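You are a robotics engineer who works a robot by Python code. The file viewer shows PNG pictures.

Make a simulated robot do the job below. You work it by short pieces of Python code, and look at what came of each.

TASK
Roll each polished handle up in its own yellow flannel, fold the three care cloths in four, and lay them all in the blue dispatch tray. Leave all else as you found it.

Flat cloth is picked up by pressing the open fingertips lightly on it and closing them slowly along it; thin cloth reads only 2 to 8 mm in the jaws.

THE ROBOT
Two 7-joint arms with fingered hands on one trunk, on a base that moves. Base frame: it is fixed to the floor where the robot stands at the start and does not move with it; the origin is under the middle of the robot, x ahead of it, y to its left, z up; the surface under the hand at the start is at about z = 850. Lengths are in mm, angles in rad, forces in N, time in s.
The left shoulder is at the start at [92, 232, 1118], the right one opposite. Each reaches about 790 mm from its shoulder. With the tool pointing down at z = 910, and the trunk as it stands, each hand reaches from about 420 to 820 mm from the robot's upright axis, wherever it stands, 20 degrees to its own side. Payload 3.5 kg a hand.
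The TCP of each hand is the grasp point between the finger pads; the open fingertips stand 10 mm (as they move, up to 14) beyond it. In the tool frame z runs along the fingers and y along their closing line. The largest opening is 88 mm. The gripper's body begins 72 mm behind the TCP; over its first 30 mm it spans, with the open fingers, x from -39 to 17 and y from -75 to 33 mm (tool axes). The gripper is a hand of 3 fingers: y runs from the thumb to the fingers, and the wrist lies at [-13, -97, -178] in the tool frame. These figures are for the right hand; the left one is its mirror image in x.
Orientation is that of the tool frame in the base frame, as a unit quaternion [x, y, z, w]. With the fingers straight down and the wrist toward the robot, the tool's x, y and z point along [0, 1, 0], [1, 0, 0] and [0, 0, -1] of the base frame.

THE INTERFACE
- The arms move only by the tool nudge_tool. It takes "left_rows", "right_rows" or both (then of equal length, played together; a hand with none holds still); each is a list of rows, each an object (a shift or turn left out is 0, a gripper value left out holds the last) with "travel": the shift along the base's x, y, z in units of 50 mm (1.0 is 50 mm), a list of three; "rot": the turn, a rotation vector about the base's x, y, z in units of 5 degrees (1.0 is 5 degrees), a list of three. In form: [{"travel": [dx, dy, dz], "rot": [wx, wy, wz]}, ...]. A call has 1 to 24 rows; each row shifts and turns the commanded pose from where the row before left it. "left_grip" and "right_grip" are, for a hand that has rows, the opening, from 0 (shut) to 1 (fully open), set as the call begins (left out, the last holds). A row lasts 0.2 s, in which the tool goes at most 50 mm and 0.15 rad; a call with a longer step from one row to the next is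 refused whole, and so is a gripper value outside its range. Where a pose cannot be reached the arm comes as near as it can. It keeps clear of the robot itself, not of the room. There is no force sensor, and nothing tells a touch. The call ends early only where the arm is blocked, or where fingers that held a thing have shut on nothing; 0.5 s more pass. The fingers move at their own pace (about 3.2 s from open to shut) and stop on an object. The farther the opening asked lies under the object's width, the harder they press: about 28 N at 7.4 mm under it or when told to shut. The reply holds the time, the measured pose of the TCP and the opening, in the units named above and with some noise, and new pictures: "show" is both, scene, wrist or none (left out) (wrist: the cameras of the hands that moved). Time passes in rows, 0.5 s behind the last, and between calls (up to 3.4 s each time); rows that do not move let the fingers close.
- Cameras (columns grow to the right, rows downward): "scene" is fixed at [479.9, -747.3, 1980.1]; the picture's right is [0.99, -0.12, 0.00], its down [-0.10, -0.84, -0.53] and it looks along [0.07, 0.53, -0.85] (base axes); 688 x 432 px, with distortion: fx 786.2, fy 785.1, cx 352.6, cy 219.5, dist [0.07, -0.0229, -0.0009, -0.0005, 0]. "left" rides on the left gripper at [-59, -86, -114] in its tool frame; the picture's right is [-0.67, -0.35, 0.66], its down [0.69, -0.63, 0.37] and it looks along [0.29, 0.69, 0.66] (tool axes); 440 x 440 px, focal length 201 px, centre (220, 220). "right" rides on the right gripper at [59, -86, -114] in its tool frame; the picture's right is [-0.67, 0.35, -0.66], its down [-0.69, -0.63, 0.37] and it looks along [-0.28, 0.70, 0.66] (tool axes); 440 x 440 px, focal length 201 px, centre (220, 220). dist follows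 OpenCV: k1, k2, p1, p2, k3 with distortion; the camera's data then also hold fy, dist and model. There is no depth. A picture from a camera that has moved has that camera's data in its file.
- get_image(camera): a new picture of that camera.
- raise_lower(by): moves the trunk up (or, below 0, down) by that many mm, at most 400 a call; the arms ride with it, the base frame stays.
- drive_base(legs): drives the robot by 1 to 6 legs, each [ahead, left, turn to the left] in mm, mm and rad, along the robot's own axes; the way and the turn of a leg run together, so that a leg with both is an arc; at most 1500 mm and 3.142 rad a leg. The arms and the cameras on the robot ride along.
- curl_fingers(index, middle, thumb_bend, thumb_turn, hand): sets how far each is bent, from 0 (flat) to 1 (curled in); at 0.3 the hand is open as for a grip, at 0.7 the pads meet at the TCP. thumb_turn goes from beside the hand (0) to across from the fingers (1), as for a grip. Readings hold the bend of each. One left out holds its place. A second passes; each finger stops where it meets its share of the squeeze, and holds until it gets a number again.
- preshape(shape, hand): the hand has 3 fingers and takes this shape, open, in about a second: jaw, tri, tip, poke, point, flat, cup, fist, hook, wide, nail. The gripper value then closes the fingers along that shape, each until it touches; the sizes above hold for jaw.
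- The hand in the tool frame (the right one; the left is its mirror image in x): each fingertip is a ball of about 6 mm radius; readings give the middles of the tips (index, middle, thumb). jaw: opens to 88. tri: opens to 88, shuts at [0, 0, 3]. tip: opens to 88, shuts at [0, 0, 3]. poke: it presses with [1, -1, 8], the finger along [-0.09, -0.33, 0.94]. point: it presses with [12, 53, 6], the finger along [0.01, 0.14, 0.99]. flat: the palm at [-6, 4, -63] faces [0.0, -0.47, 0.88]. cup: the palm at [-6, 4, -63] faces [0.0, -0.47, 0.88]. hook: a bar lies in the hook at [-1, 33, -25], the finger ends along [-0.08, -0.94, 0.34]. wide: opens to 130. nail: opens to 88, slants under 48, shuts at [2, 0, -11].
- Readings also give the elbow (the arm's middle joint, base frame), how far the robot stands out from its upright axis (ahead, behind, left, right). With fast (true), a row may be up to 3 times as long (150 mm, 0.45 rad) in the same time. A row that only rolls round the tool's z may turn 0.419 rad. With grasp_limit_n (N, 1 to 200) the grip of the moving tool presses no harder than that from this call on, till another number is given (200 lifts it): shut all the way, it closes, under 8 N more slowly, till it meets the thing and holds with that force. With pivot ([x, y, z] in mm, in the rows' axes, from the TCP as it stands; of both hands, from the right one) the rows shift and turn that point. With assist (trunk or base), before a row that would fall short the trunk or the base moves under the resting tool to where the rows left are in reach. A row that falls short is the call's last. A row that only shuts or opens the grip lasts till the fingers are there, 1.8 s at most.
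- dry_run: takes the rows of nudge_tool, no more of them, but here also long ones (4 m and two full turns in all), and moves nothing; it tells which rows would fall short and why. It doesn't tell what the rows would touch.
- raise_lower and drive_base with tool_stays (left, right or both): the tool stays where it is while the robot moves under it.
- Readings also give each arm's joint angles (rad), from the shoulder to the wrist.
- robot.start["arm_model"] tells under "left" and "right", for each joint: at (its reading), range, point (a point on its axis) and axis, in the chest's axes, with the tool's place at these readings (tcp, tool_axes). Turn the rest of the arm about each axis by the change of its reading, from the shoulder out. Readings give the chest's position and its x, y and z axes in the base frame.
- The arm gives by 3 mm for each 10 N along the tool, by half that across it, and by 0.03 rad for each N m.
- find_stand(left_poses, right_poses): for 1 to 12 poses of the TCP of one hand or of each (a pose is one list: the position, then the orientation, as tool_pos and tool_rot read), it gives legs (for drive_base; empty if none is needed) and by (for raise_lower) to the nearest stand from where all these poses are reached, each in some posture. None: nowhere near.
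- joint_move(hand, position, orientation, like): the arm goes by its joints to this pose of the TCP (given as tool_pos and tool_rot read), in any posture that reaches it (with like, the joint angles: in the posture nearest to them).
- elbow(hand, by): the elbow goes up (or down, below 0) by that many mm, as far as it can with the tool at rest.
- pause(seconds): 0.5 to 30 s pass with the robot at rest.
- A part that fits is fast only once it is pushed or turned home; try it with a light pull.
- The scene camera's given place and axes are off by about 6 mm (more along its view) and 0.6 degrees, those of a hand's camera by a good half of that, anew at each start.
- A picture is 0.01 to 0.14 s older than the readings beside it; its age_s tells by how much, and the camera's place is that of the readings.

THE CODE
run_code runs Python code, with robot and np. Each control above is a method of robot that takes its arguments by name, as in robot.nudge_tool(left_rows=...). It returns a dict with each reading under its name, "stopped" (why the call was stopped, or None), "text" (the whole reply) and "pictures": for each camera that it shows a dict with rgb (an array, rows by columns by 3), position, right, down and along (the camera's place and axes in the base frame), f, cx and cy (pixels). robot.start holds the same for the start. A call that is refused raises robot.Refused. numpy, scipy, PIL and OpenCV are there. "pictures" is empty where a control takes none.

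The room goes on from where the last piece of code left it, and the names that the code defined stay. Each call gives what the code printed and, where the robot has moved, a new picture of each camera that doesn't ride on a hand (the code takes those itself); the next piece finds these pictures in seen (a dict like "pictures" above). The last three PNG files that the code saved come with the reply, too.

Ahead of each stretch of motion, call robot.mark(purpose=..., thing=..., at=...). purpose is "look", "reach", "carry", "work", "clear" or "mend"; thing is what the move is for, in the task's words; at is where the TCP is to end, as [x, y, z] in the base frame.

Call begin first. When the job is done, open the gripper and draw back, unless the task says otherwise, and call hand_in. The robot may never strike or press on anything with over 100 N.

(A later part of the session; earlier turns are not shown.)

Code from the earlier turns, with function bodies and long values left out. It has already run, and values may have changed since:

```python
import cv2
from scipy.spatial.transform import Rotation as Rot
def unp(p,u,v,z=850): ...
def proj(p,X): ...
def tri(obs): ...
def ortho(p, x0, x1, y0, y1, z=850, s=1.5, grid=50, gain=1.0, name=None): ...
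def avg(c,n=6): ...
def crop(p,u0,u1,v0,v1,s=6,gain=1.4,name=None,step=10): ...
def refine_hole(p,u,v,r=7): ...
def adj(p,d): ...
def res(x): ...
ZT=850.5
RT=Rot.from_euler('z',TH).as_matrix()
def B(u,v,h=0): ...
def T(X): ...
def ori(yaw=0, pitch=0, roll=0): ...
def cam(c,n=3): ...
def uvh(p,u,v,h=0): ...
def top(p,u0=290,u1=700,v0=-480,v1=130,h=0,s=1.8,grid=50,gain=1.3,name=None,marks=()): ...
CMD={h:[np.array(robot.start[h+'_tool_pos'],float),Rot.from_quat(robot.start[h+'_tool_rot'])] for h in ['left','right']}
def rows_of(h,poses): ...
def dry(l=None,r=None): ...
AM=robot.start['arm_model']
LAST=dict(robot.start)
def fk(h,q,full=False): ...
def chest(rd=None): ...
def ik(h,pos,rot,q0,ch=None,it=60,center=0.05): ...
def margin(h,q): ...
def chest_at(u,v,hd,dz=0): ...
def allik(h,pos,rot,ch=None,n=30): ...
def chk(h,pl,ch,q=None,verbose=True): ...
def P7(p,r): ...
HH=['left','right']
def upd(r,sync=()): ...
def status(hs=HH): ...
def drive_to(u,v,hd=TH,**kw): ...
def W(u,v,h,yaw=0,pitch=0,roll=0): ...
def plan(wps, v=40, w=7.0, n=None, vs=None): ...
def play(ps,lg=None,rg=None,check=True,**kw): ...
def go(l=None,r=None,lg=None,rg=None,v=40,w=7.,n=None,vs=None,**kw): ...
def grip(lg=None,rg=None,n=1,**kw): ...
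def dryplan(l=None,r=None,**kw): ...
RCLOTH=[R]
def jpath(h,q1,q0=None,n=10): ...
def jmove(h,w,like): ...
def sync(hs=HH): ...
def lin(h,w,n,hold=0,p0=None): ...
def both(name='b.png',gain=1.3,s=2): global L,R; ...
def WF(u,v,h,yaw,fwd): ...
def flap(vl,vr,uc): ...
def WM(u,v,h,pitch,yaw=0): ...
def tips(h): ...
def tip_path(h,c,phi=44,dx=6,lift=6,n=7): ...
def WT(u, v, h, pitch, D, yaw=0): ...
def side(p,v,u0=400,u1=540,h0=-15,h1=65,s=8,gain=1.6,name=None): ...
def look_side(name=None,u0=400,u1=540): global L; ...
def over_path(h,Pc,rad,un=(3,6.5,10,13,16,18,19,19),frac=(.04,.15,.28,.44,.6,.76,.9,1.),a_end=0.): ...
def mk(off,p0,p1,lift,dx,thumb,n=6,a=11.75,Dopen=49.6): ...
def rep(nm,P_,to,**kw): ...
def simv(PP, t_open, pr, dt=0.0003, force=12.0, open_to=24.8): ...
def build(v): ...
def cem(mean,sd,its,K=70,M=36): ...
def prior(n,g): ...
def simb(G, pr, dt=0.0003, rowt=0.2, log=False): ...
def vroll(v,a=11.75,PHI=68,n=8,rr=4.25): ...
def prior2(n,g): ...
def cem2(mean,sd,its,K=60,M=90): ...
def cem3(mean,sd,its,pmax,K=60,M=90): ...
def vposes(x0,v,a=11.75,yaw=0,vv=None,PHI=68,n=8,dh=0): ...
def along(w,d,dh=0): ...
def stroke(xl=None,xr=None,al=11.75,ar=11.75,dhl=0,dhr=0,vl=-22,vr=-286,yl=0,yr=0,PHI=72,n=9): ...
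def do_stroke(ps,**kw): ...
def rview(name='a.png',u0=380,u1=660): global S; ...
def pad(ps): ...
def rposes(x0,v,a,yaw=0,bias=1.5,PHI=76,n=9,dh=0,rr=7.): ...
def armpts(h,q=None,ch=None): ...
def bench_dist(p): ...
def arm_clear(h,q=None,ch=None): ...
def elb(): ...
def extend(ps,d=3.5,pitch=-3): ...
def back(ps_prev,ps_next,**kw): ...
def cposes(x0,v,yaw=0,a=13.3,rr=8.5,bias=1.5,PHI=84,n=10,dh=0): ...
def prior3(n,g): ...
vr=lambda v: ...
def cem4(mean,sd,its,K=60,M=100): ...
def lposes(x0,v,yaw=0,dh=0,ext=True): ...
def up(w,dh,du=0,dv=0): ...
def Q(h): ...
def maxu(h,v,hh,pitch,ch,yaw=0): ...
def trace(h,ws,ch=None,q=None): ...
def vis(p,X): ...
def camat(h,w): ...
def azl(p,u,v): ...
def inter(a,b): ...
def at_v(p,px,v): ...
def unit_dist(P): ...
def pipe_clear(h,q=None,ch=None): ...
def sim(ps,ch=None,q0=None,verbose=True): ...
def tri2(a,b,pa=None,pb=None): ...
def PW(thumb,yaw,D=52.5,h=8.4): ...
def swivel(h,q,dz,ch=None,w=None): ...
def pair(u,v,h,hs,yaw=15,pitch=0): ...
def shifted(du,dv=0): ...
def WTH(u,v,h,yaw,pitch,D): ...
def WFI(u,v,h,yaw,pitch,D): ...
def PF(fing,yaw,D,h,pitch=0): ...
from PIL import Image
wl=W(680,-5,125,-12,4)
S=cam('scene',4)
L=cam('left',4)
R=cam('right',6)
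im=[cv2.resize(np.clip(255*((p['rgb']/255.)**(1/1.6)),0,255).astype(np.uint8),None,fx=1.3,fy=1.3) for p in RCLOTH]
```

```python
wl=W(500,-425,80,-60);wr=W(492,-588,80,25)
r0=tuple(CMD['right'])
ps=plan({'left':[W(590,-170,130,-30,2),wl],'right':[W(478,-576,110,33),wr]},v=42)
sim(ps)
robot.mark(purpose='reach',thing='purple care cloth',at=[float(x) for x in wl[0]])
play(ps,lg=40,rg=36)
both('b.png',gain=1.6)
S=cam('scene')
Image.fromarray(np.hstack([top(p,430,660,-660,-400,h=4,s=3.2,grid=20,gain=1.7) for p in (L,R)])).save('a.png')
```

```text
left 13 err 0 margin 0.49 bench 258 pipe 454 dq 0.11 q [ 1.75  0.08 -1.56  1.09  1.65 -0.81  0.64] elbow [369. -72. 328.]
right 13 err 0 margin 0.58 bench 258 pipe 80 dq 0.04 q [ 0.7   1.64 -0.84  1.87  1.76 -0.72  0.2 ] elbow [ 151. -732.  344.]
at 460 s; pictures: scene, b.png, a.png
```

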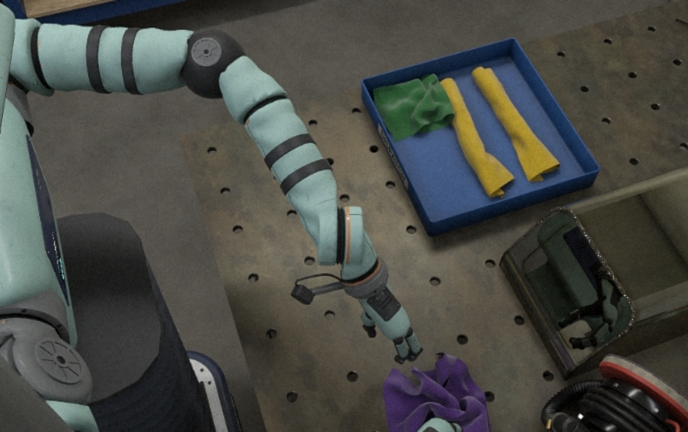

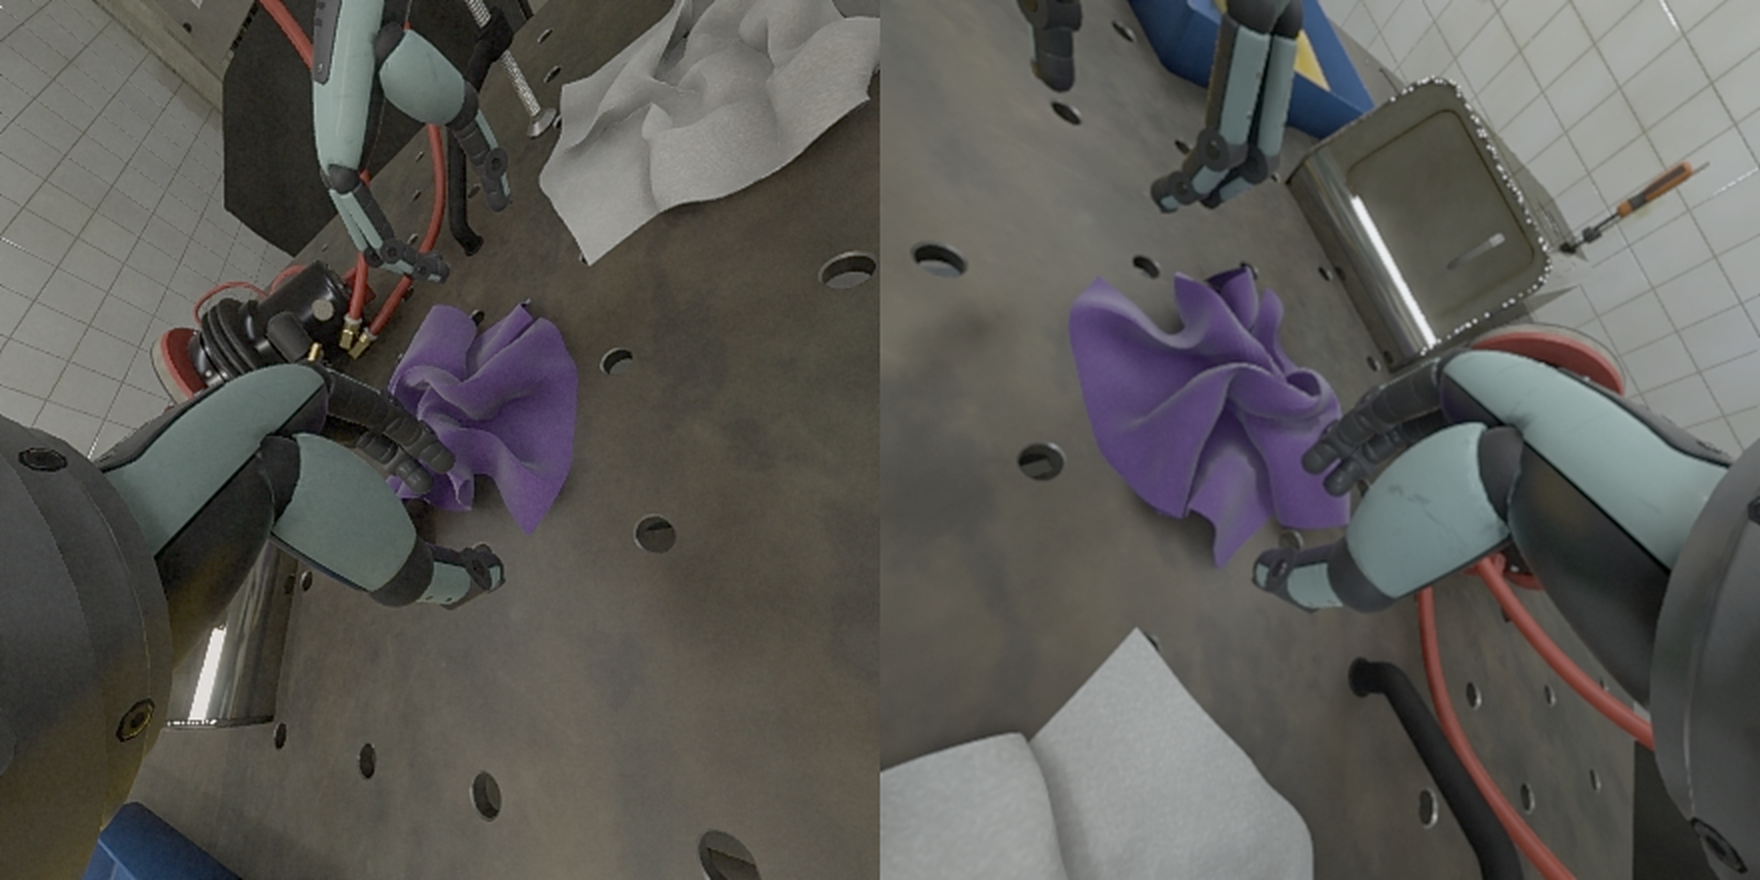

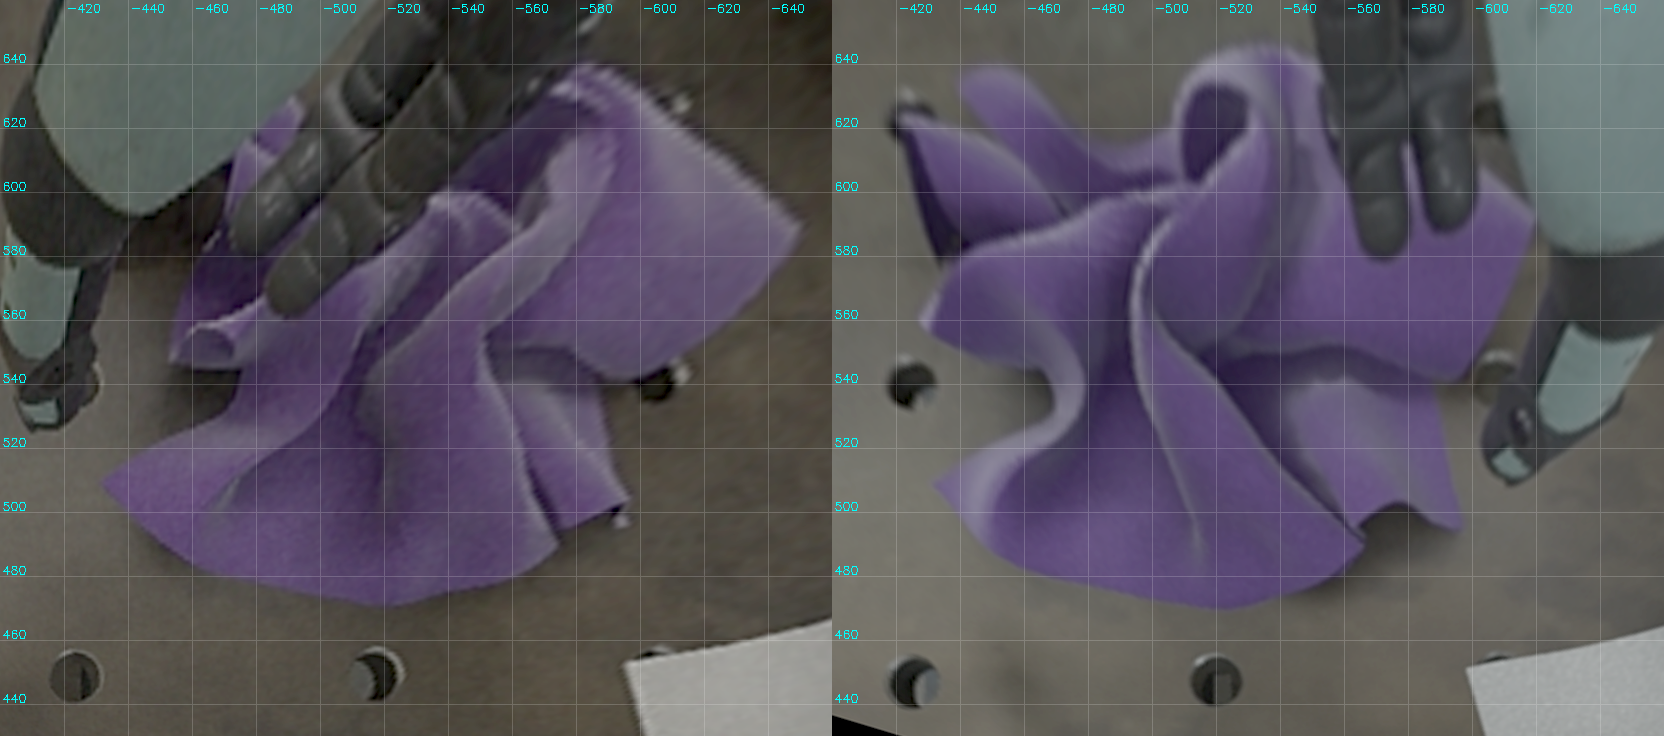

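```python
L=cam('left',6);R=cam('right',6)
LW1=L
a=crop(L,210,300,140,280,s=8,gain=1.9)
b=crop(R,85,235,130,295,s=7,gain=1.8)
Image.fromarray(a).save('a.png');Image.fromarray(b).save('b.png')
crop(L,255,440,0,140,s=7,gain=1.3,name='c.png')
```

```text
at 460 s; pictures: a.png, b.png, c.png
```

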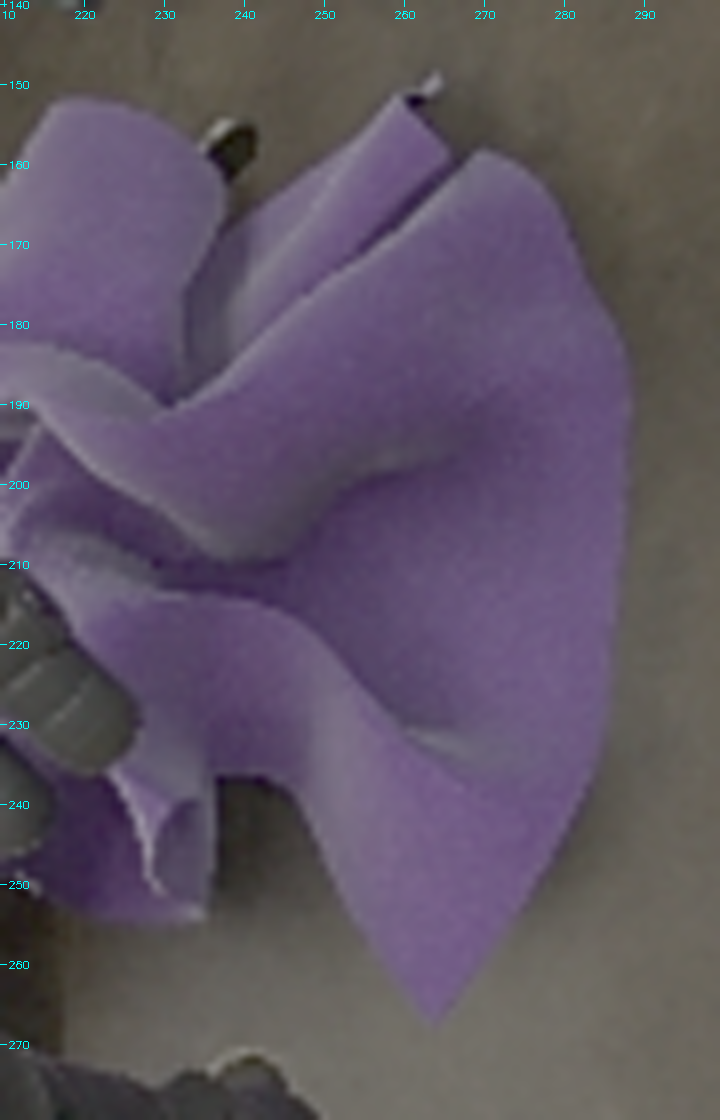

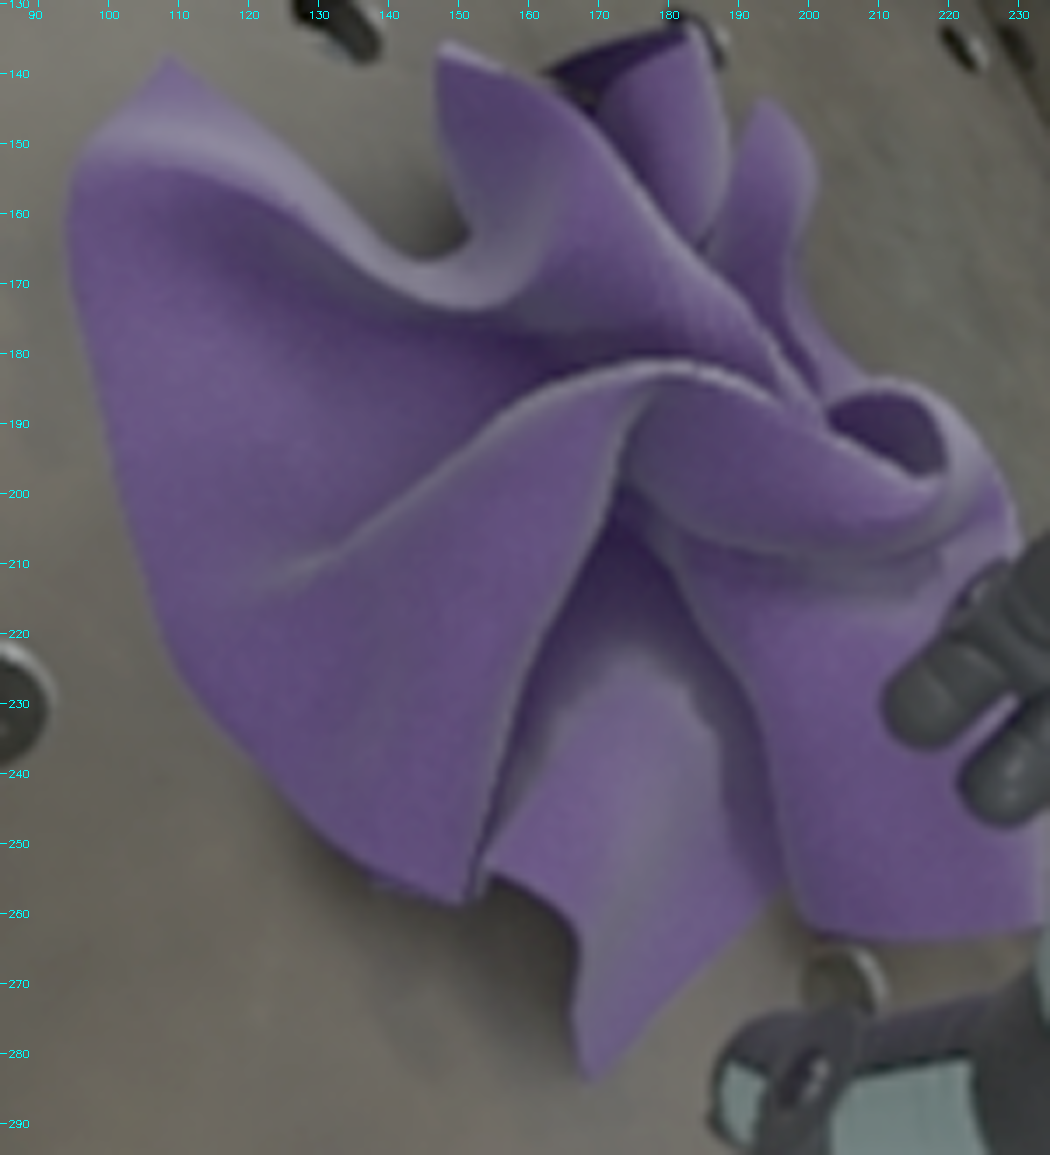

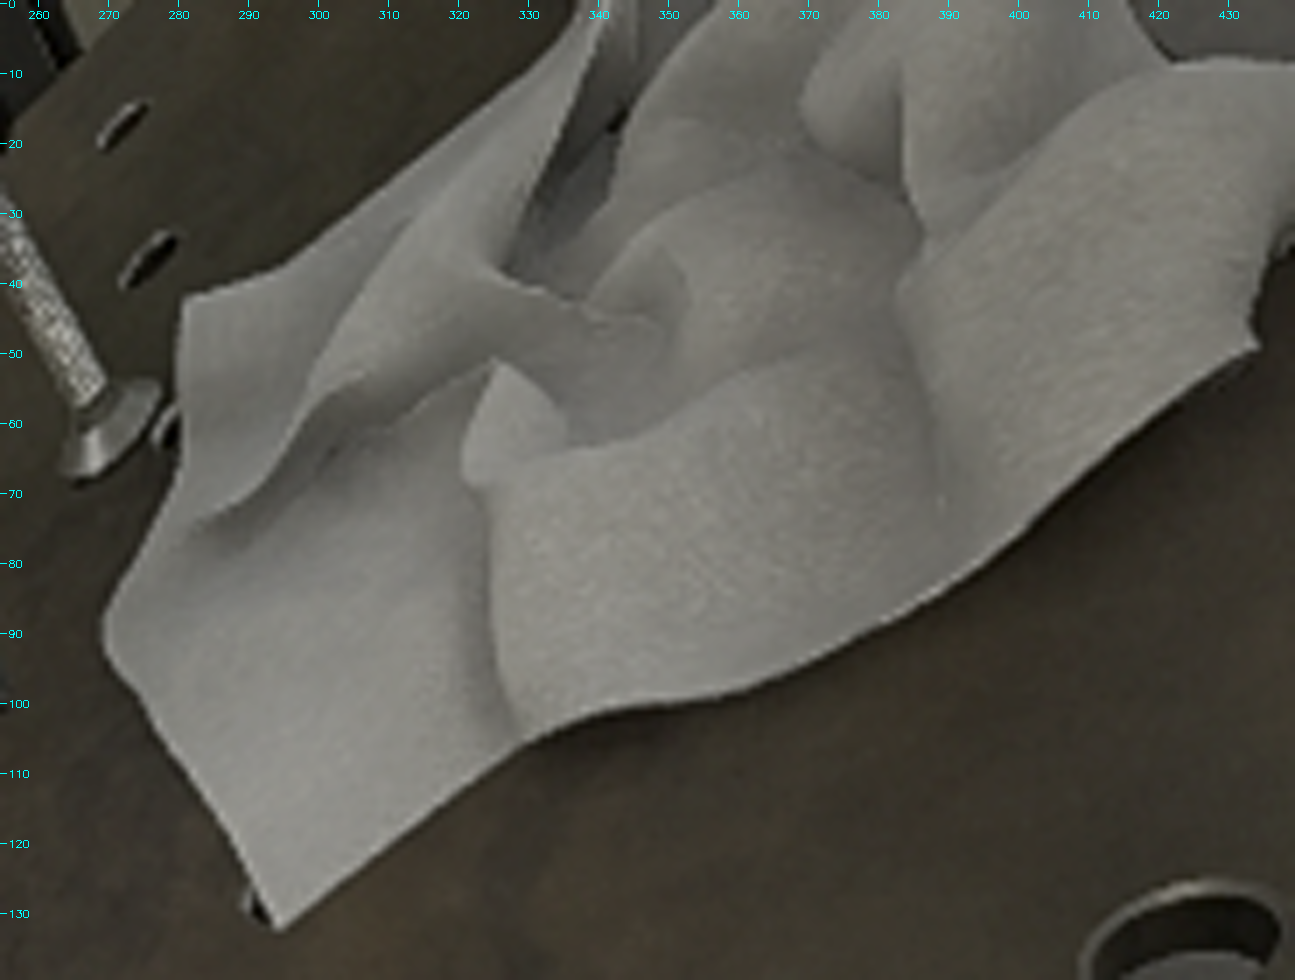

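```python
for n,a,b in [('nearleft',(263.5,267.5),(109,137.5)),('nearright',(264,149),(169,284.5)),('tent',(259.5,151),(166,261)),('pleat',(270,158),(150,258.5)),('left bend',(245,237.5),(146,167)),('left pleat',(234,254),(148,135.5)),('side overlap',(238,166),(196,257)),('white tip',(294,132.5),(128.5,313.5))]:
    print(n,tri2(a,b))
```

```text
nearleft (array([ 509.5, -431.3,    4. ]), 0.2)
nearright (array([ 496.5, -597.6,    2. ]), 0.7)
tent (array([ 493.3, -575. ,   22.3]), 0.5)
pleat (array([ 485.5, -566.2,   11.7]), 0.0)
left bend (array([ 532.2, -470.8,    5.5]), 0.9)
left pleat (array([ 535.8, -445.5,   26.1]), 3.0)
side overlap (array([ 539. , -588. ,    5.7]), 0.8)
white tip (array([ 453.4, -599.2,    0.6]), 0.7)
at 460 s; pictures: none, as the robot has not moved
```

```python
pl=PW((507.5,-441.5),-70,D=47,h=8.4);pr=PW((501,-591),19,D=41,h=8.4)
ps=plan({'left':[up(pl,26),pl],'right':[up(pr,26),pr]},vs=[30,12])
sim(ps)
robot.mark(purpose='reach',thing='purple care cloth',at=[float(x) for x in pl[0]])
play(ps,lg=34.5,rg=28.5)
status()
both('b.png',gain=1.7)
```

```text
left 6 err 13 margin 0.02 bench 187 pipe 431 dq 0.32 q [ 1.59 -0.38 -1.29  0.16  1.97 -0.85 -0.31] elbow [ 293. -174.  260.]
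right 6 err 0 margin 0.67 bench 186 pipe 81 dq 0.10 q [ 0.7   1.43 -0.93  1.73  1.45 -0.68  0.41] elbow [ 182. -723.  288.]
Traceback (most recent call last):
  File "code155", line 5, in <module>
    play(ps,lg=34.5,rg=28.5)
    ~~~~^^^^^^^^^^^^^^^^^^^^
  File "code11", line 36, in play
    if 'fall short' in d: raise RuntimeError(d)
                          ^^^^^^^^^^^^^^^^^^^^^
RuntimeError: left hand would fall short: row 3, 4, 5, 6 (row 3: the arm would meet the robot's body; short by 3.0 mm and 0.0 rad; the last pose is in reach with the trunk moved by -100.0 mm; with assist the robot looks for a place from which the rows are in reach)
left fingertips at the last pose, as now bent (base frame): [[614.0, -361.0, 856.0], [626.0, -354.0, 856.0], [589.0, -314.0, 856.0]]
right fingertips at the last pose, as now bent (base frame): [[655.0, -437.0, 854.0], [663.0, -449.0, 855.0], [616.0, -467.0, 855.0]]
at 460 s; pictures: scene
```

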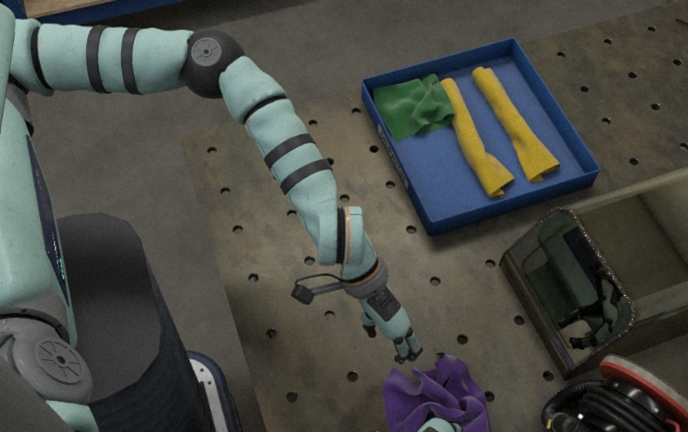

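```python
def chm(du=0,dv=0,dyaw=0,dz=0):
    cp,cR=chest();x,y,a=LAST['robot x, y, heading'];b=np.array([x,y,0]);Rz=Rot.from_euler('z',dyaw,degrees=True).as_matrix()
    return b+Rz@(cp-b)+RT@np.array([du-0.4*dz,dv,dz]),Rz@cR
print(T(np.array([*LAST['robot x, y, heading'][:2],ZT])))
for c in [(0,0,-7,0),(20,0,-7,0),(30,0,-5,0),(0,-20,0,0),(0,0,0,-50),(0,0,0,-80),(40,0,0,0)]:
    print(c);sim(ps,ch=chm(*c))
```

```text
[  14.32 -203.74    0.  ]
(0, 0, -7, 0)
left 6 err 0 margin 0.40 bench 186 pipe 431 dq 0.28 q [ 1.56 -0.   -1.51  0.77  1.77 -0.74  0.17] elbow [ 370. -122.  267.]
right 6 err 0 margin 0.77 bench 186 pipe 83 dq 0.28 q [ 0.83  1.22 -0.92  1.62  1.48 -0.83  0.35] elbow [ 168. -716.  254.]
(20, 0, -7, 0)
left 6 err 0 margin 0.44 bench 186 pipe 431 dq 0.28 q [ 1.59  0.04 -1.59  0.91  1.69 -0.7   0.33] elbow [ 397. -114.  277.]
right 6 err 0 margin 0.69 bench 186 pipe 78 dq 0.22 q [ 0.79  1.28 -0.93  1.7   1.44 -0.79  0.4 ] elbow [ 173. -724.  263.]
(30, 0, -5, 0)
left 6 err 0 margin 0.40 bench 186 pipe 431 dq 0.28 q [ 1.6  -0.   -1.59  0.9   1.69 -0.7   0.33] elbow [ 397. -113.  276.]
right 6 err 0 margin 0.62 bench 186 pipe 76 dq 0.12 q [ 0.74  1.37 -0.93  1.78  1.41 -0.74  0.44] elbow [ 180. -730.  277.]
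(0, -20, 0, 0)
left 6 err 0 margin 0.24 bench 186 pipe 431 dq 0.29 q [ 1.55 -0.16 -1.42  0.59  1.84 -0.8  -0.04] elbow [ 334. -141.  258.]
right 6 err 0 margin 0.62 bench 186 pipe 67 dq 0.18 q [ 0.72  1.4  -0.93  1.77  1.37 -0.71  0.52] elbow [ 187. -740.  284.]
(0, 0, 0, -50)
left 6 err 0 margin 0.29 bench 186 pipe 431 dq 0.25 q [ 1.67 -0.11 -1.45  0.75  1.83 -0.85  0.18] elbow [ 363. -119.  242.]
right 6 err 0 margin 0.56 bench 186 pipe 80 dq 0.12 q [ 0.71  1.58 -0.89  1.87  1.54 -0.72  0.46] elbow [ 181. -732.  278.]
(0, 0, 0, -80)
left 6 err 0 margin 0.35 bench 186 pipe 431 dq 0.22 q [ 1.73 -0.05 -1.46  0.89  1.82 -0.87  0.3 ] elbow [ 385. -107.  236.]
right 6 err 0 margin 0.51 bench 186 pipe 79 dq 0.18 q [ 0.72  1.67 -0.86  1.94  1.61 -0.74  0.47] elbow [ 180. -734.  272.]
(40, 0, 0, 0)
left 6 err 0 margin 0.26 bench 186 pipe 431 dq 0.29 q [ 1.59 -0.14 -1.53  0.78  1.73 -0.74  0.22] elbow [ 378. -118.  268.]
right 6 err 0 margin 0.52 bench 186 pipe 76 dq 0.14 q [ 0.61  1.54 -0.91  1.88  1.34 -0.6   0.52] elbow [ 195. -733.  309.]
at 460 s; pictures: none, as the robot has not moved
```

```python
def pr2(c,s,h,hs,phi,toe,pitch=0,t=0):
    # pair of hands: centre c + s along the forward direction phi (+t to the left), half span hs
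    f=np.array([np.cos(np.radians(phi)),np.sin(np.radians(phi))]);n=np.array([-f[1],f[0]]);m=np.array(c,float)+s*f+t*n
    return W(*(m+hs*n),h,phi-toe,pitch),W(*(m-hs*n),h,phi+toe,pitch)
def wp(l): return {'left':[a for a,b in l],'right':[b for a,b in l]}
def simseq(segs,ch,q=None,start=None):
    sv={h:list(CMD[h]) for h in HH}
    try:
        if start:
            for h,w in zip(HH,start): CMD[h]=list(w)
        for name,l in segs:
            p=plan(wp(l),v=25);print(name);q=sim(p,ch=ch,q0=q)
            for h in HH: CMD[h]=list(p[h][-1])
    finally:
        for h in HH: CMD[h]=sv[h]
    return q
for phi in (-45,45):
  C=(500,-215)
  segs=[('pinch',[(up(pl,26),up(pr,26)),(pl,pr)]),
   ('hang',[(up(pl,70,-15,15),up(pr,70,-15,15)),pr2((470,-420),0,170,90,-10,33,-10),pr2((460,-300),0,222,98,phi/2,25,-18),pr2(C,-70,225,100,phi,22,-20)]),
   ('lay',[pr2(C,-38,190,100,phi,22,-15),pr2(C,32,130,100,phi,22,-5),pr2(C,84,90,100,phi,22,0)]),
   ('back',[pr2(C,40,70,100,phi,22,0),pr2(C,-10,10,100,phi,22,0),pr2(C,-30,10,100,phi,22,0)]),
   ('regrip',[pr2(C,-30,70,100,phi,22,0),pr2(C,0,80,70,0,28,0),pr2(C,0,60,47,-phi,26,0),pr2(C,0,9,47,-phi,26,0)]),
   ('tray',[pr2(C,0,120,47,-phi,26,0),pr2((600,-160),0,125,47,0,26,10),pr2((700,-143),0,105,47,0,26,20),pr2((780,-143),0,45,47,0,26,22),pr2((765,-143),0,22,47,0,26,22)])]
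  print('=====',phi);simseq(segs,chm(40,0,0,0))
```

```text
===== -45
pinch
left 5 err 0 margin 0.26 bench 186 pipe 431 dq 0.25 q [ 1.6  -0.14 -1.54  0.78  1.74 -0.73  0.22] elbow [ 378. -119.  269.]
right 5 err 0 margin 0.52 bench 186 pipe 76 dq 0.12 q [ 0.61  1.54 -0.91  1.88  1.34 -0.6   0.52] elbow [ 195. -733.  309.]
hang
left 22 err 0 margin 0.30 bench 201 pipe 433 dq 0.20 q [ 1.77  1.02 -1.33  1.77  2.29 -1.52  0.4 ] elbow [373. 184. 416.]
right 22 err 0 margin 0.15 bench 201 pipe 77 dq 0.25 q [ 2.08  0.83 -1.45  2.23  2.31 -1.8   2.78] elbow [ 378. -515.  486.]
lay
left 10 err 0 margin 0.62 bench 268 pipe 710 dq 0.08 q [ 1.4   0.6  -1.18  1.28  1.86 -1.07  0.  ] elbow [413. 105. 281.]
right 10 err 0 margin 0.19 bench 268 pipe 228 dq 0.10 q [ 1.77  0.94 -1.79  2.26  1.47 -1.75  2.76] elbow [ 386. -574.  400.]
back
left 7 err 0 margin 0.81 bench 188 pipe 716 dq 0.10 q [ 1.12  0.88 -1.2   1.7   1.61 -0.9   0.06] elbow [359. 201. 241.]
right 7 err 67 margin 0.02 bench 188 pipe 240 dq 0.12 q [ 1.47  0.54 -1.71  2.23  1.56 -2.24  2.98] elbow [ 417. -491.  281.]
regrip
left 22 err 0 margin 0.04 bench 187 pipe 599 dq 0.25 q [ 1.4   0.49 -1.56  1.98  1.43 -2.13  2.91] elbow [414.  73. 258.]
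right 22 err 70 margin 0.02 bench 187 pipe 202 dq 0.31 q [ 1.58  0.83 -1.81  1.72  1.71 -0.43  0.03] elbow [ 400. -561.  338.]
tray
left 26 err 0 margin 0.04 bench 151 pipe 599 dq 0.30 q [ 1.24  0.62 -1.27  1.02  0.91 -0.36  0.73] elbow [395. 126. 235.]
right 26 err 0 margin 0.60 bench 151 pipe 219 dq 0.35 q [ 1.44  0.33 -1.57  0.79  0.75 -0.36  1.19] elbow [ 416. -430.  256.]
===== 45
pinch
left 5 err 0 margin 0.26 bench 186 pipe 431 dq 0.25 q [ 1.6  -0.14 -1.54  0.78  1.74 -0.73  0.22] elbow [ 378. -119.  269.]
right 5 err 0 margin 0.52 bench 186 pipe 76 dq 0.12 q [ 0.61  1.54 -0.91  1.88  1.34 -0.6   0.52] elbow [ 195. -733.  309.]
hang
left 20 err 0 margin 0.30 bench 200 pipe 433 dq 0.15 q [ 2.43  0.73 -1.79  2.17  2.3  -1.38  2.54] elbow [335.  59. 561.]
right 20 err 0 margin 0.25 bench 200 pipe 77 dq 0.14 q [ 1.47  0.98 -0.93  1.78  2.26 -1.87  0.55] elbow [ 376. -604.  348.]
lay
left 10 err 0 margin 0.16 bench 268 pipe 610 dq 0.11 q [ 2.06  0.76 -2.08  2.21  1.47 -1.47  2.84] elbow [393. 100. 463.]
right 10 err 0 margin 0.65 bench 225 pipe 200 dq 0.08 q [ 1.19  0.53 -0.81  1.31  1.71 -1.36  0.03] elbow [ 396. -514.  225.]
back
left 7 err 71 margin 0.02 bench 189 pipe 610 dq 0.13 q [ 1.7   0.42 -1.87  2.16  1.57 -1.97  2.98] elbow [427.  28. 337.]
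right 7 err 0 margin 0.81 bench 168 pipe 199 dq 0.09 q [ 0.84  0.78 -0.78  1.71  1.59 -1.24  0.01] elbow [ 322. -606.  173.]
regrip
left 22 err 70 margin 0.02 bench 187 pipe 609 dq 0.49 q [ 1.71  0.72 -1.97  1.69  1.73 -0.29  0.08] elbow [413. 118. 363.]
right 22 err 0 margin 0.06 bench 180 pipe 176 dq 0.27 q [ 1.17  0.54 -1.36  2.04  1.38 -2.33  2.83] elbow [ 387. -515.  204.]
tray
left 26 err 0 margin 0.54 bench 151 pipe 703 dq 0.34 q [ 1.38  0.64 -1.59  1.02  0.7  -0.24  1.15] elbow [407. 120. 270.]
right 26 err 0 margin 0.03 bench 151 pipe 250 dq 0.28 q [ 1.3   0.3  -1.19  0.79  0.76 -0.47  0.85] elbow [ 405. -434.  222.]
at 460 s; pictures: none, as the robot has not moved
```

```python
def bestq(h,w,ch,q0):
    q,e,a,el=ik(h,w[0],w[1],q0,ch,it=80,center=0.05)
    return margin(h,q).min() if e<1 and a<0.01 else -1
q0=np.array([1.3,0.8,-1.3,1.8,1.5,-1.0,1.5])
for du in (0,40):
    ch=chm(du,0,0,0);print('du',du)
    for u in (410,450,490):
        for v in (-250,-300,-350):
            print(u,v,[ (y,round(float(bestq('right',W(u,v,10,y),ch,q0)),2)) for y in (-25,-15,-5,5)])
print(np.array(AM['right']['range']).round(2))
```

```text
du 0
410 -250 [(-25, -1.0), (-15, 0.18), (-5, 0.36), (5, 0.33)]
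410 -300 [(-25, -1.0), (-15, 0.29), (-5, 0.26), (5, 0.24)]
410 -350 [(-25, 0.2), (-15, 0.21), (-5, 0.19), (5, 0.17)]
450 -250 [(-25, 0.09), (-15, 0.44), (-5, 0.48), (5, 0.45)]
450 -300 [(-25, 0.2), (-15, 0.42), (-5, 0.38), (5, 0.36)]
450 -350 [(-25, 0.37), (-15, 0.34), (-5, 0.32), (5, 0.31)]
490 -250 [(-25, 0.31), (-15, 0.63), (-5, 0.61), (5, 0.59)]
490 -300 [(-25, 0.42), (-15, 0.55), (-5, 0.52), (5, 0.5)]
490 -350 [(-25, 0.51), (-15, 0.48), (-5, 0.46), (5, 0.45)]
du 40
410 -250 [(-25, -1.0), (-15, -1.0), (-5, 0.25), (5, 0.22)]
410 -300 [(-25, -1.0), (-15, 0.12), (-5, 0.15), (5, 0.12)]
410 -350 [(-25, -1.0), (-15, 0.1), (-5, 0.07), (5, 0.05)]
450 -250 [(-25, -1.0), (-15, 0.18), (-5, 0.36), (5, 0.33)]
450 -300 [(-25, -1.0), (-15, 0.29), (-5, 0.26), (5, 0.24)]
450 -350 [(-25, 0.2), (-15, 0.21), (-5, 0.19), (5, 0.17)]
490 -250 [(-25, 0.09), (-15, 0.44), (-5, 0.48), (5, 0.45)]
490 -300 [(-25, 0.2), (-15, 0.42), (-5, 0.38), (5, 0.36)]
490 -350 [(-25, 0.37), (-15, 0.34), (-5, 0.32), (5, 0.31)]
[[-1.15  2.97]
 [-0.4   2.57]
 [-2.57  2.57]
 [ 0.03  2.51]
 [-2.86  2.86]
 [-2.86  2.86]
 [-3.    3.  ]]
at 460 s; pictures: none, as the robot has not moved
```

```python
def pr3(c,s,h,hs,phi,tl,tr,pitch=0,t=0):
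    f=np.array([np.cos(np.radians(phi)),np.sin(np.radians(phi))]);n=np.array([-f[1],f[0]]);m=np.array(c,float)+s*f+t*n
    return W(*(m+hs*n),h,phi-tl,pitch),W(*(m-hs*n),h,phi+tr,pitch)
for dz in (0,-50):
  ch=chm(0,0,0,dz);print('dz',dz)
  for C in [(500,-200),(505,-240),(515,-280),(520,-310)]:
    for phi in (-35,-42,-50):
        ks=[pr3(C,-70,222,100,phi,20,30,-18),pr3(C,84,90,100,phi,20,30),pr3(C,-30,10,100,phi,20,30),pr3(C,0,9,45,phi+90,28,22)]
        print(C,phi,[(round(float(bestq('left',a,ch,q0)),2),round(float(bestq('right',b,ch,q0)),2)) for a,b in ks])
```

```text
dz 0
(500, -200) -35 [(0.68, 0.37), (0.96, 0.46), (0.82, 0.35), (0.08, 0.99)]
(500, -200) -42 [(0.65, 0.39), (0.87, 0.41), (0.93, 0.35), (0.32, 1.01)]
(500, -200) -50 [(0.61, 0.44), (0.76, 0.37), (1.07, -1.0), (0.6, 0.92)]
(505, -240) -35 [(0.71, 0.3), (0.85, 0.44), (0.87, 0.29), (0.09, 1.06)]
(505, -240) -42 [(0.68, 0.32), (0.75, 0.38), (0.99, 0.31), (0.29, 0.99)]
(505, -240) -50 [(0.65, 0.36), (0.64, 0.34), (1.02, 0.08), (0.59, 0.9)]
(515, -280) -35 [(0.74, 0.27), (0.71, 0.46), (0.97, 0.27), (0.16, 1.03)]
(515, -280) -42 [(0.72, 0.28), (0.6, 0.4), (1.0, 0.27), (0.34, 1.02)]
(515, -280) -50 [(0.69, 0.31), (0.39, 0.34), (0.9, 0.3), (0.61, 0.93)]
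(520, -310) -35 [(0.77, 0.26), (0.6, 0.48), (0.97, 0.25), (0.21, 0.99)]
(520, -310) -42 [(0.75, 0.26), (0.46, 0.41), (0.91, 0.25), (0.38, 1.04)]
(520, -310) -50 [(0.73, 0.28), (-1.0, 0.35), (0.81, 0.27), (0.59, 0.95)]
dz -50
(500, -200) -35 [(0.55, 0.36), (1.06, 0.35), (0.66, 0.21), (-1.0, 0.92)]
(500, -200) -42 [(0.52, 0.39), (0.97, 0.31), (0.77, 0.05), (0.13, 0.84)]
(500, -200) -50 [(0.48, 0.44), (0.86, 0.27), (0.89, -1.0), (0.34, 0.75)]
(505, -240) -35 [(0.58, 0.3), (0.94, 0.33), (0.71, 0.14), (0.04, 0.9)]
(505, -240) -42 [(0.55, 0.32), (0.85, 0.28), (0.82, 0.16), (0.14, 0.82)]
(505, -240) -50 [(0.52, 0.36), (0.74, 0.23), (0.95, -1.0), (0.32, 0.74)]
(515, -280) -35 [(0.61, 0.27), (0.8, 0.35), (0.81, 0.11), (0.11, 0.93)]
(515, -280) -42 [(0.59, 0.28), (0.71, 0.29), (0.92, 0.12), (0.19, 0.85)]
(515, -280) -50 [(0.57, 0.31), (0.6, 0.23), (1.01, 0.03), (0.35, 0.76)]
(520, -310) -35 [(0.64, 0.25), (0.7, 0.37), (0.88, 0.1), (0.16, 0.92)]
(520, -310) -42 [(0.62, 0.25), (0.6, 0.3), (0.99, 0.1), (0.24, 0.87)]
(520, -310) -50 [(0.6, 0.27), (0.47, 0.24), (0.92, 0.11), (0.39, 0.78)]
at 460 s; pictures: none, as the robot has not moved
```

```python
robot.mark(purpose='reach',thing='purple care cloth',at=[float(x) for x in pl[0]])
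r=upd(robot.raise_lower(by=-55,tool_stays='both'),HH);print(r['stopped'],T(chest()[0]))
ps=plan({'left':[up(pl,26),pl],'right':[up(pr,26),pr]},vs=[30,12])
sim(ps)
play(ps,lg=34.5,rg=28.5)
status()
print(pipe_clear('right'))
both('b.png',gain=1.7)
```

```text
None [  45.78 -203.81  264.6 ]
left 6 err 0 margin 0.33 bench 186 pipe 431 dq 0.24 q [ 1.75 -0.08 -1.45  0.78  1.84 -0.86  0.2 ] elbow [ 367. -116.  239.]
right 6 err 0 margin 0.55 bench 186 pipe 80 dq 0.12 q [ 0.77  1.62 -0.87  1.88  1.57 -0.72  0.46] elbow [ 181. -731.  277.]
left uvh [ 515.3 -463.5   10.1] err [-0.2  0.1  1.7] rot err [ 0.   0.  -0.2] gap 35.6 bend [0.54, 0.55, 0.53, 1.0] 
     tips [[518.6, -487.1, 7.4], [531.3, -482.6, 6.7], [507.7, -441.6, 7.8]] q [1.78, -0.059, -1.494, 0.813, 1.871, -0.833, 0.213]
right uvh [ 520.4 -584.2   10.6] err [0.  0.1 2.2] rot err [ 0.2 -0.3 -0.2] gap 26.5 bend [0.57, 0.58, 0.58, 1.0] 
     tips [[537.7, -572.5, 6.4], [542.3, -586.6, 7.9], [500.6, -590.6, 7.4]] q [0.77, 1.634, -0.866, 1.901, 1.564, -0.71, 0.469]
81.37871925348502
at 463 s; pictures: scene, b.png
```

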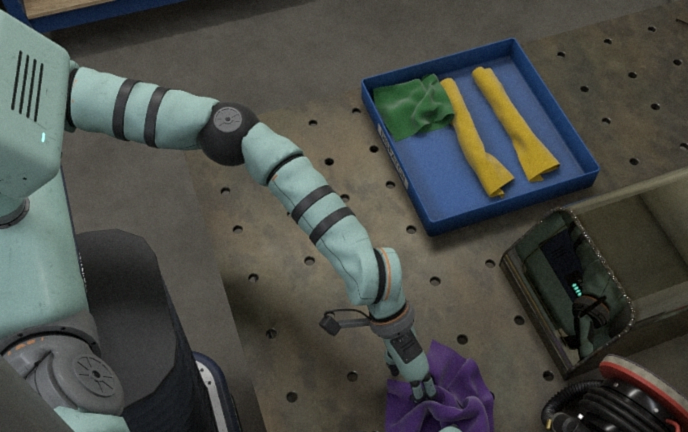

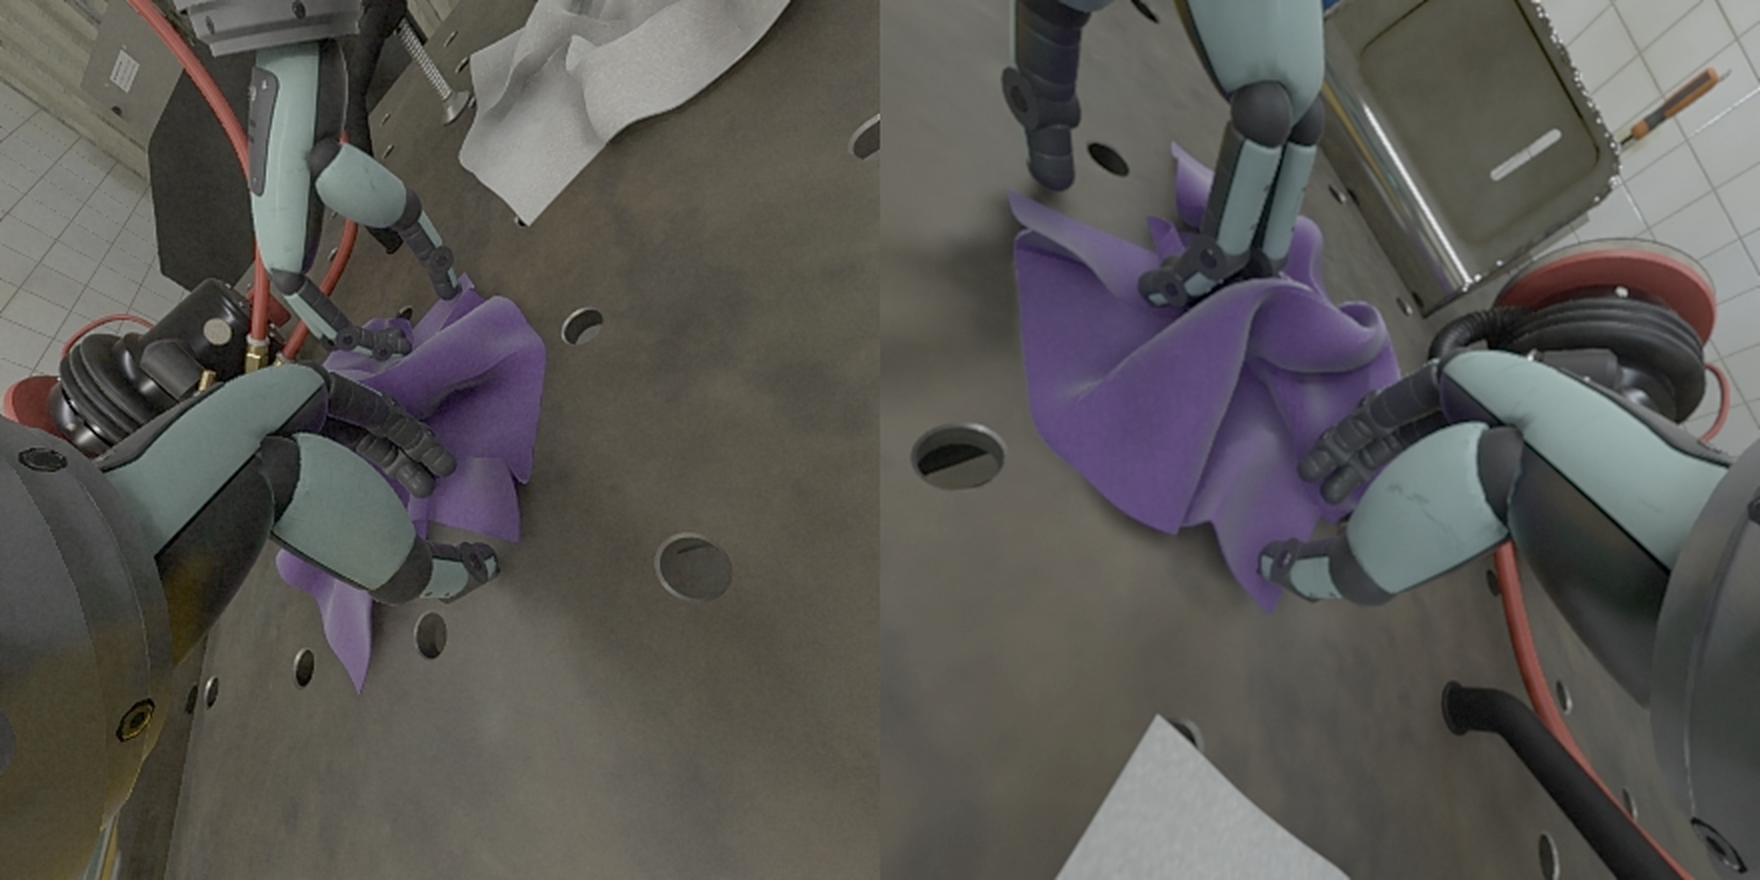

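```python
L=cam('left',6);R=cam('right',6);S=cam('scene',6)
crop(L,175,285,200,310,s=9,gain=2.0,name='a.png')
crop(R,50,200,50,180,s=7,gain=1.9,name='b.png')
crop(S,370,480,330,432,s=9,gain=1.7,name='c.png')
```

```text
at 464 s; pictures: a.png, b.png, c.png
```

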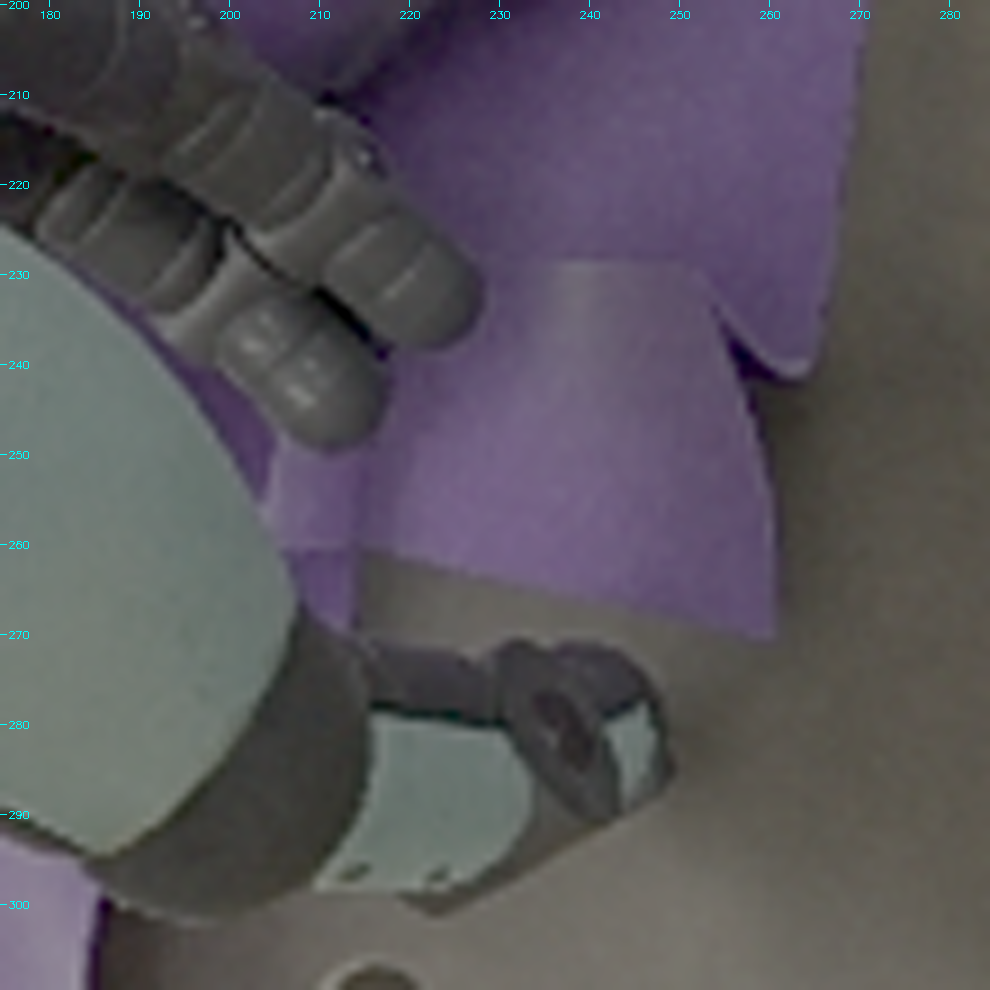

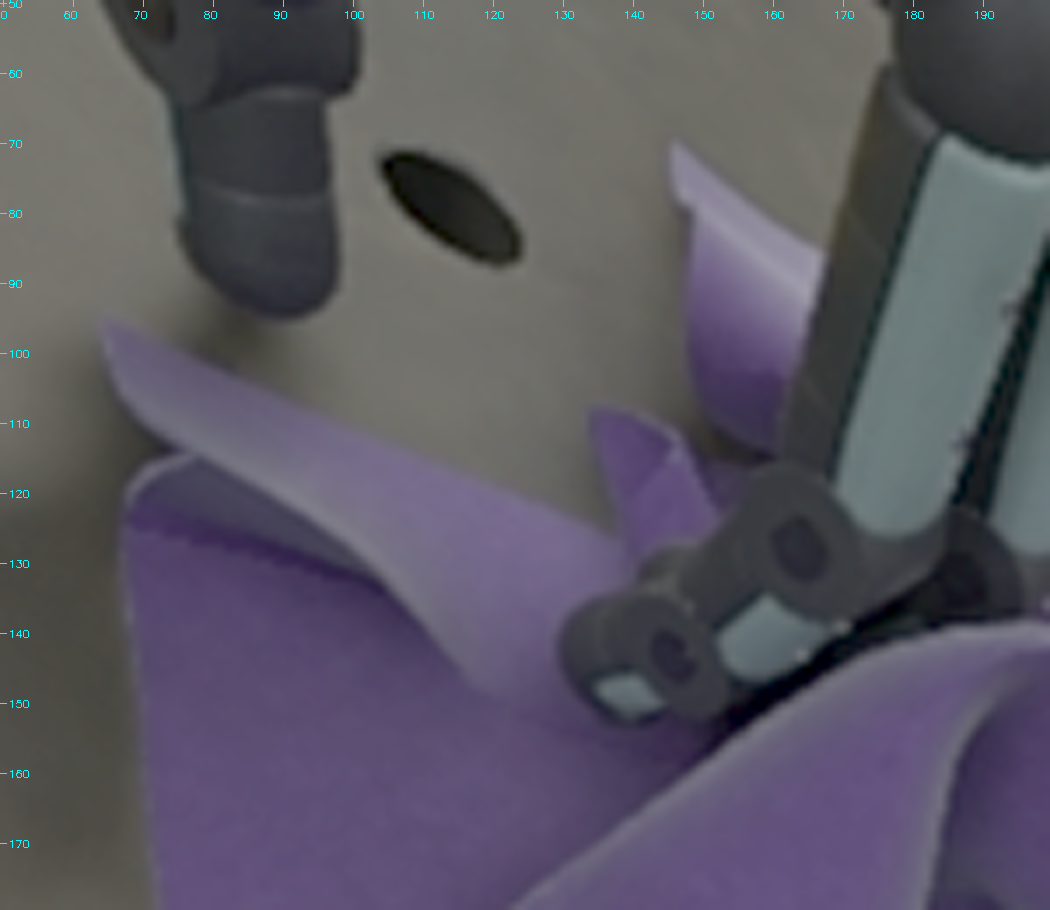

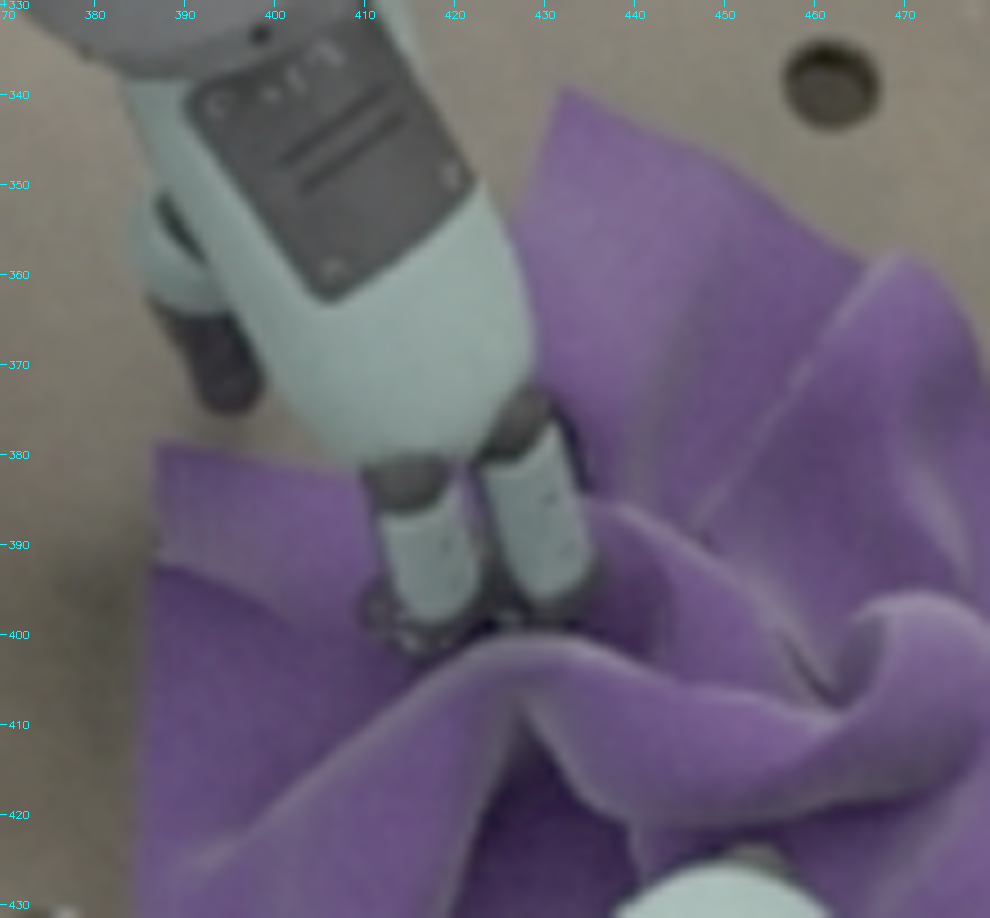

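```python
print('corner',tri2((261,270.5),(64.5,95)),tri2((387,378.5),(64.5,95),S,R))
print('edge',tri2((214,260.5),(138,126)))
print('fold',tri2((252,229),(103,133)),tri2((264,241),(68,121)))
print('farleft',tri2((432.5,339),(146,69.5),S,R))
Image.fromarray(np.hstack([top(p,450,620,-560,-390,h=7,s=4.5,grid=20,gain=1.9) for p in (L,S)])).save('a.png')
```

```text
corner (array([ 494.4, -446. ,    4.7]), 0.5) (array([ 496. , -444.9,    3.5]), 0.3)
edge (array([ 535.4, -468.1,    3.5]), 0.2)
fold (array([ 495.9, -477.7,    9.1]), 4.1) (array([ 486.6, -465. ,    5.5]), 0.5)
farleft (array([ 585. , -407.3,    1.8]), 0.9)
at 464 s; pictures: a.png
```

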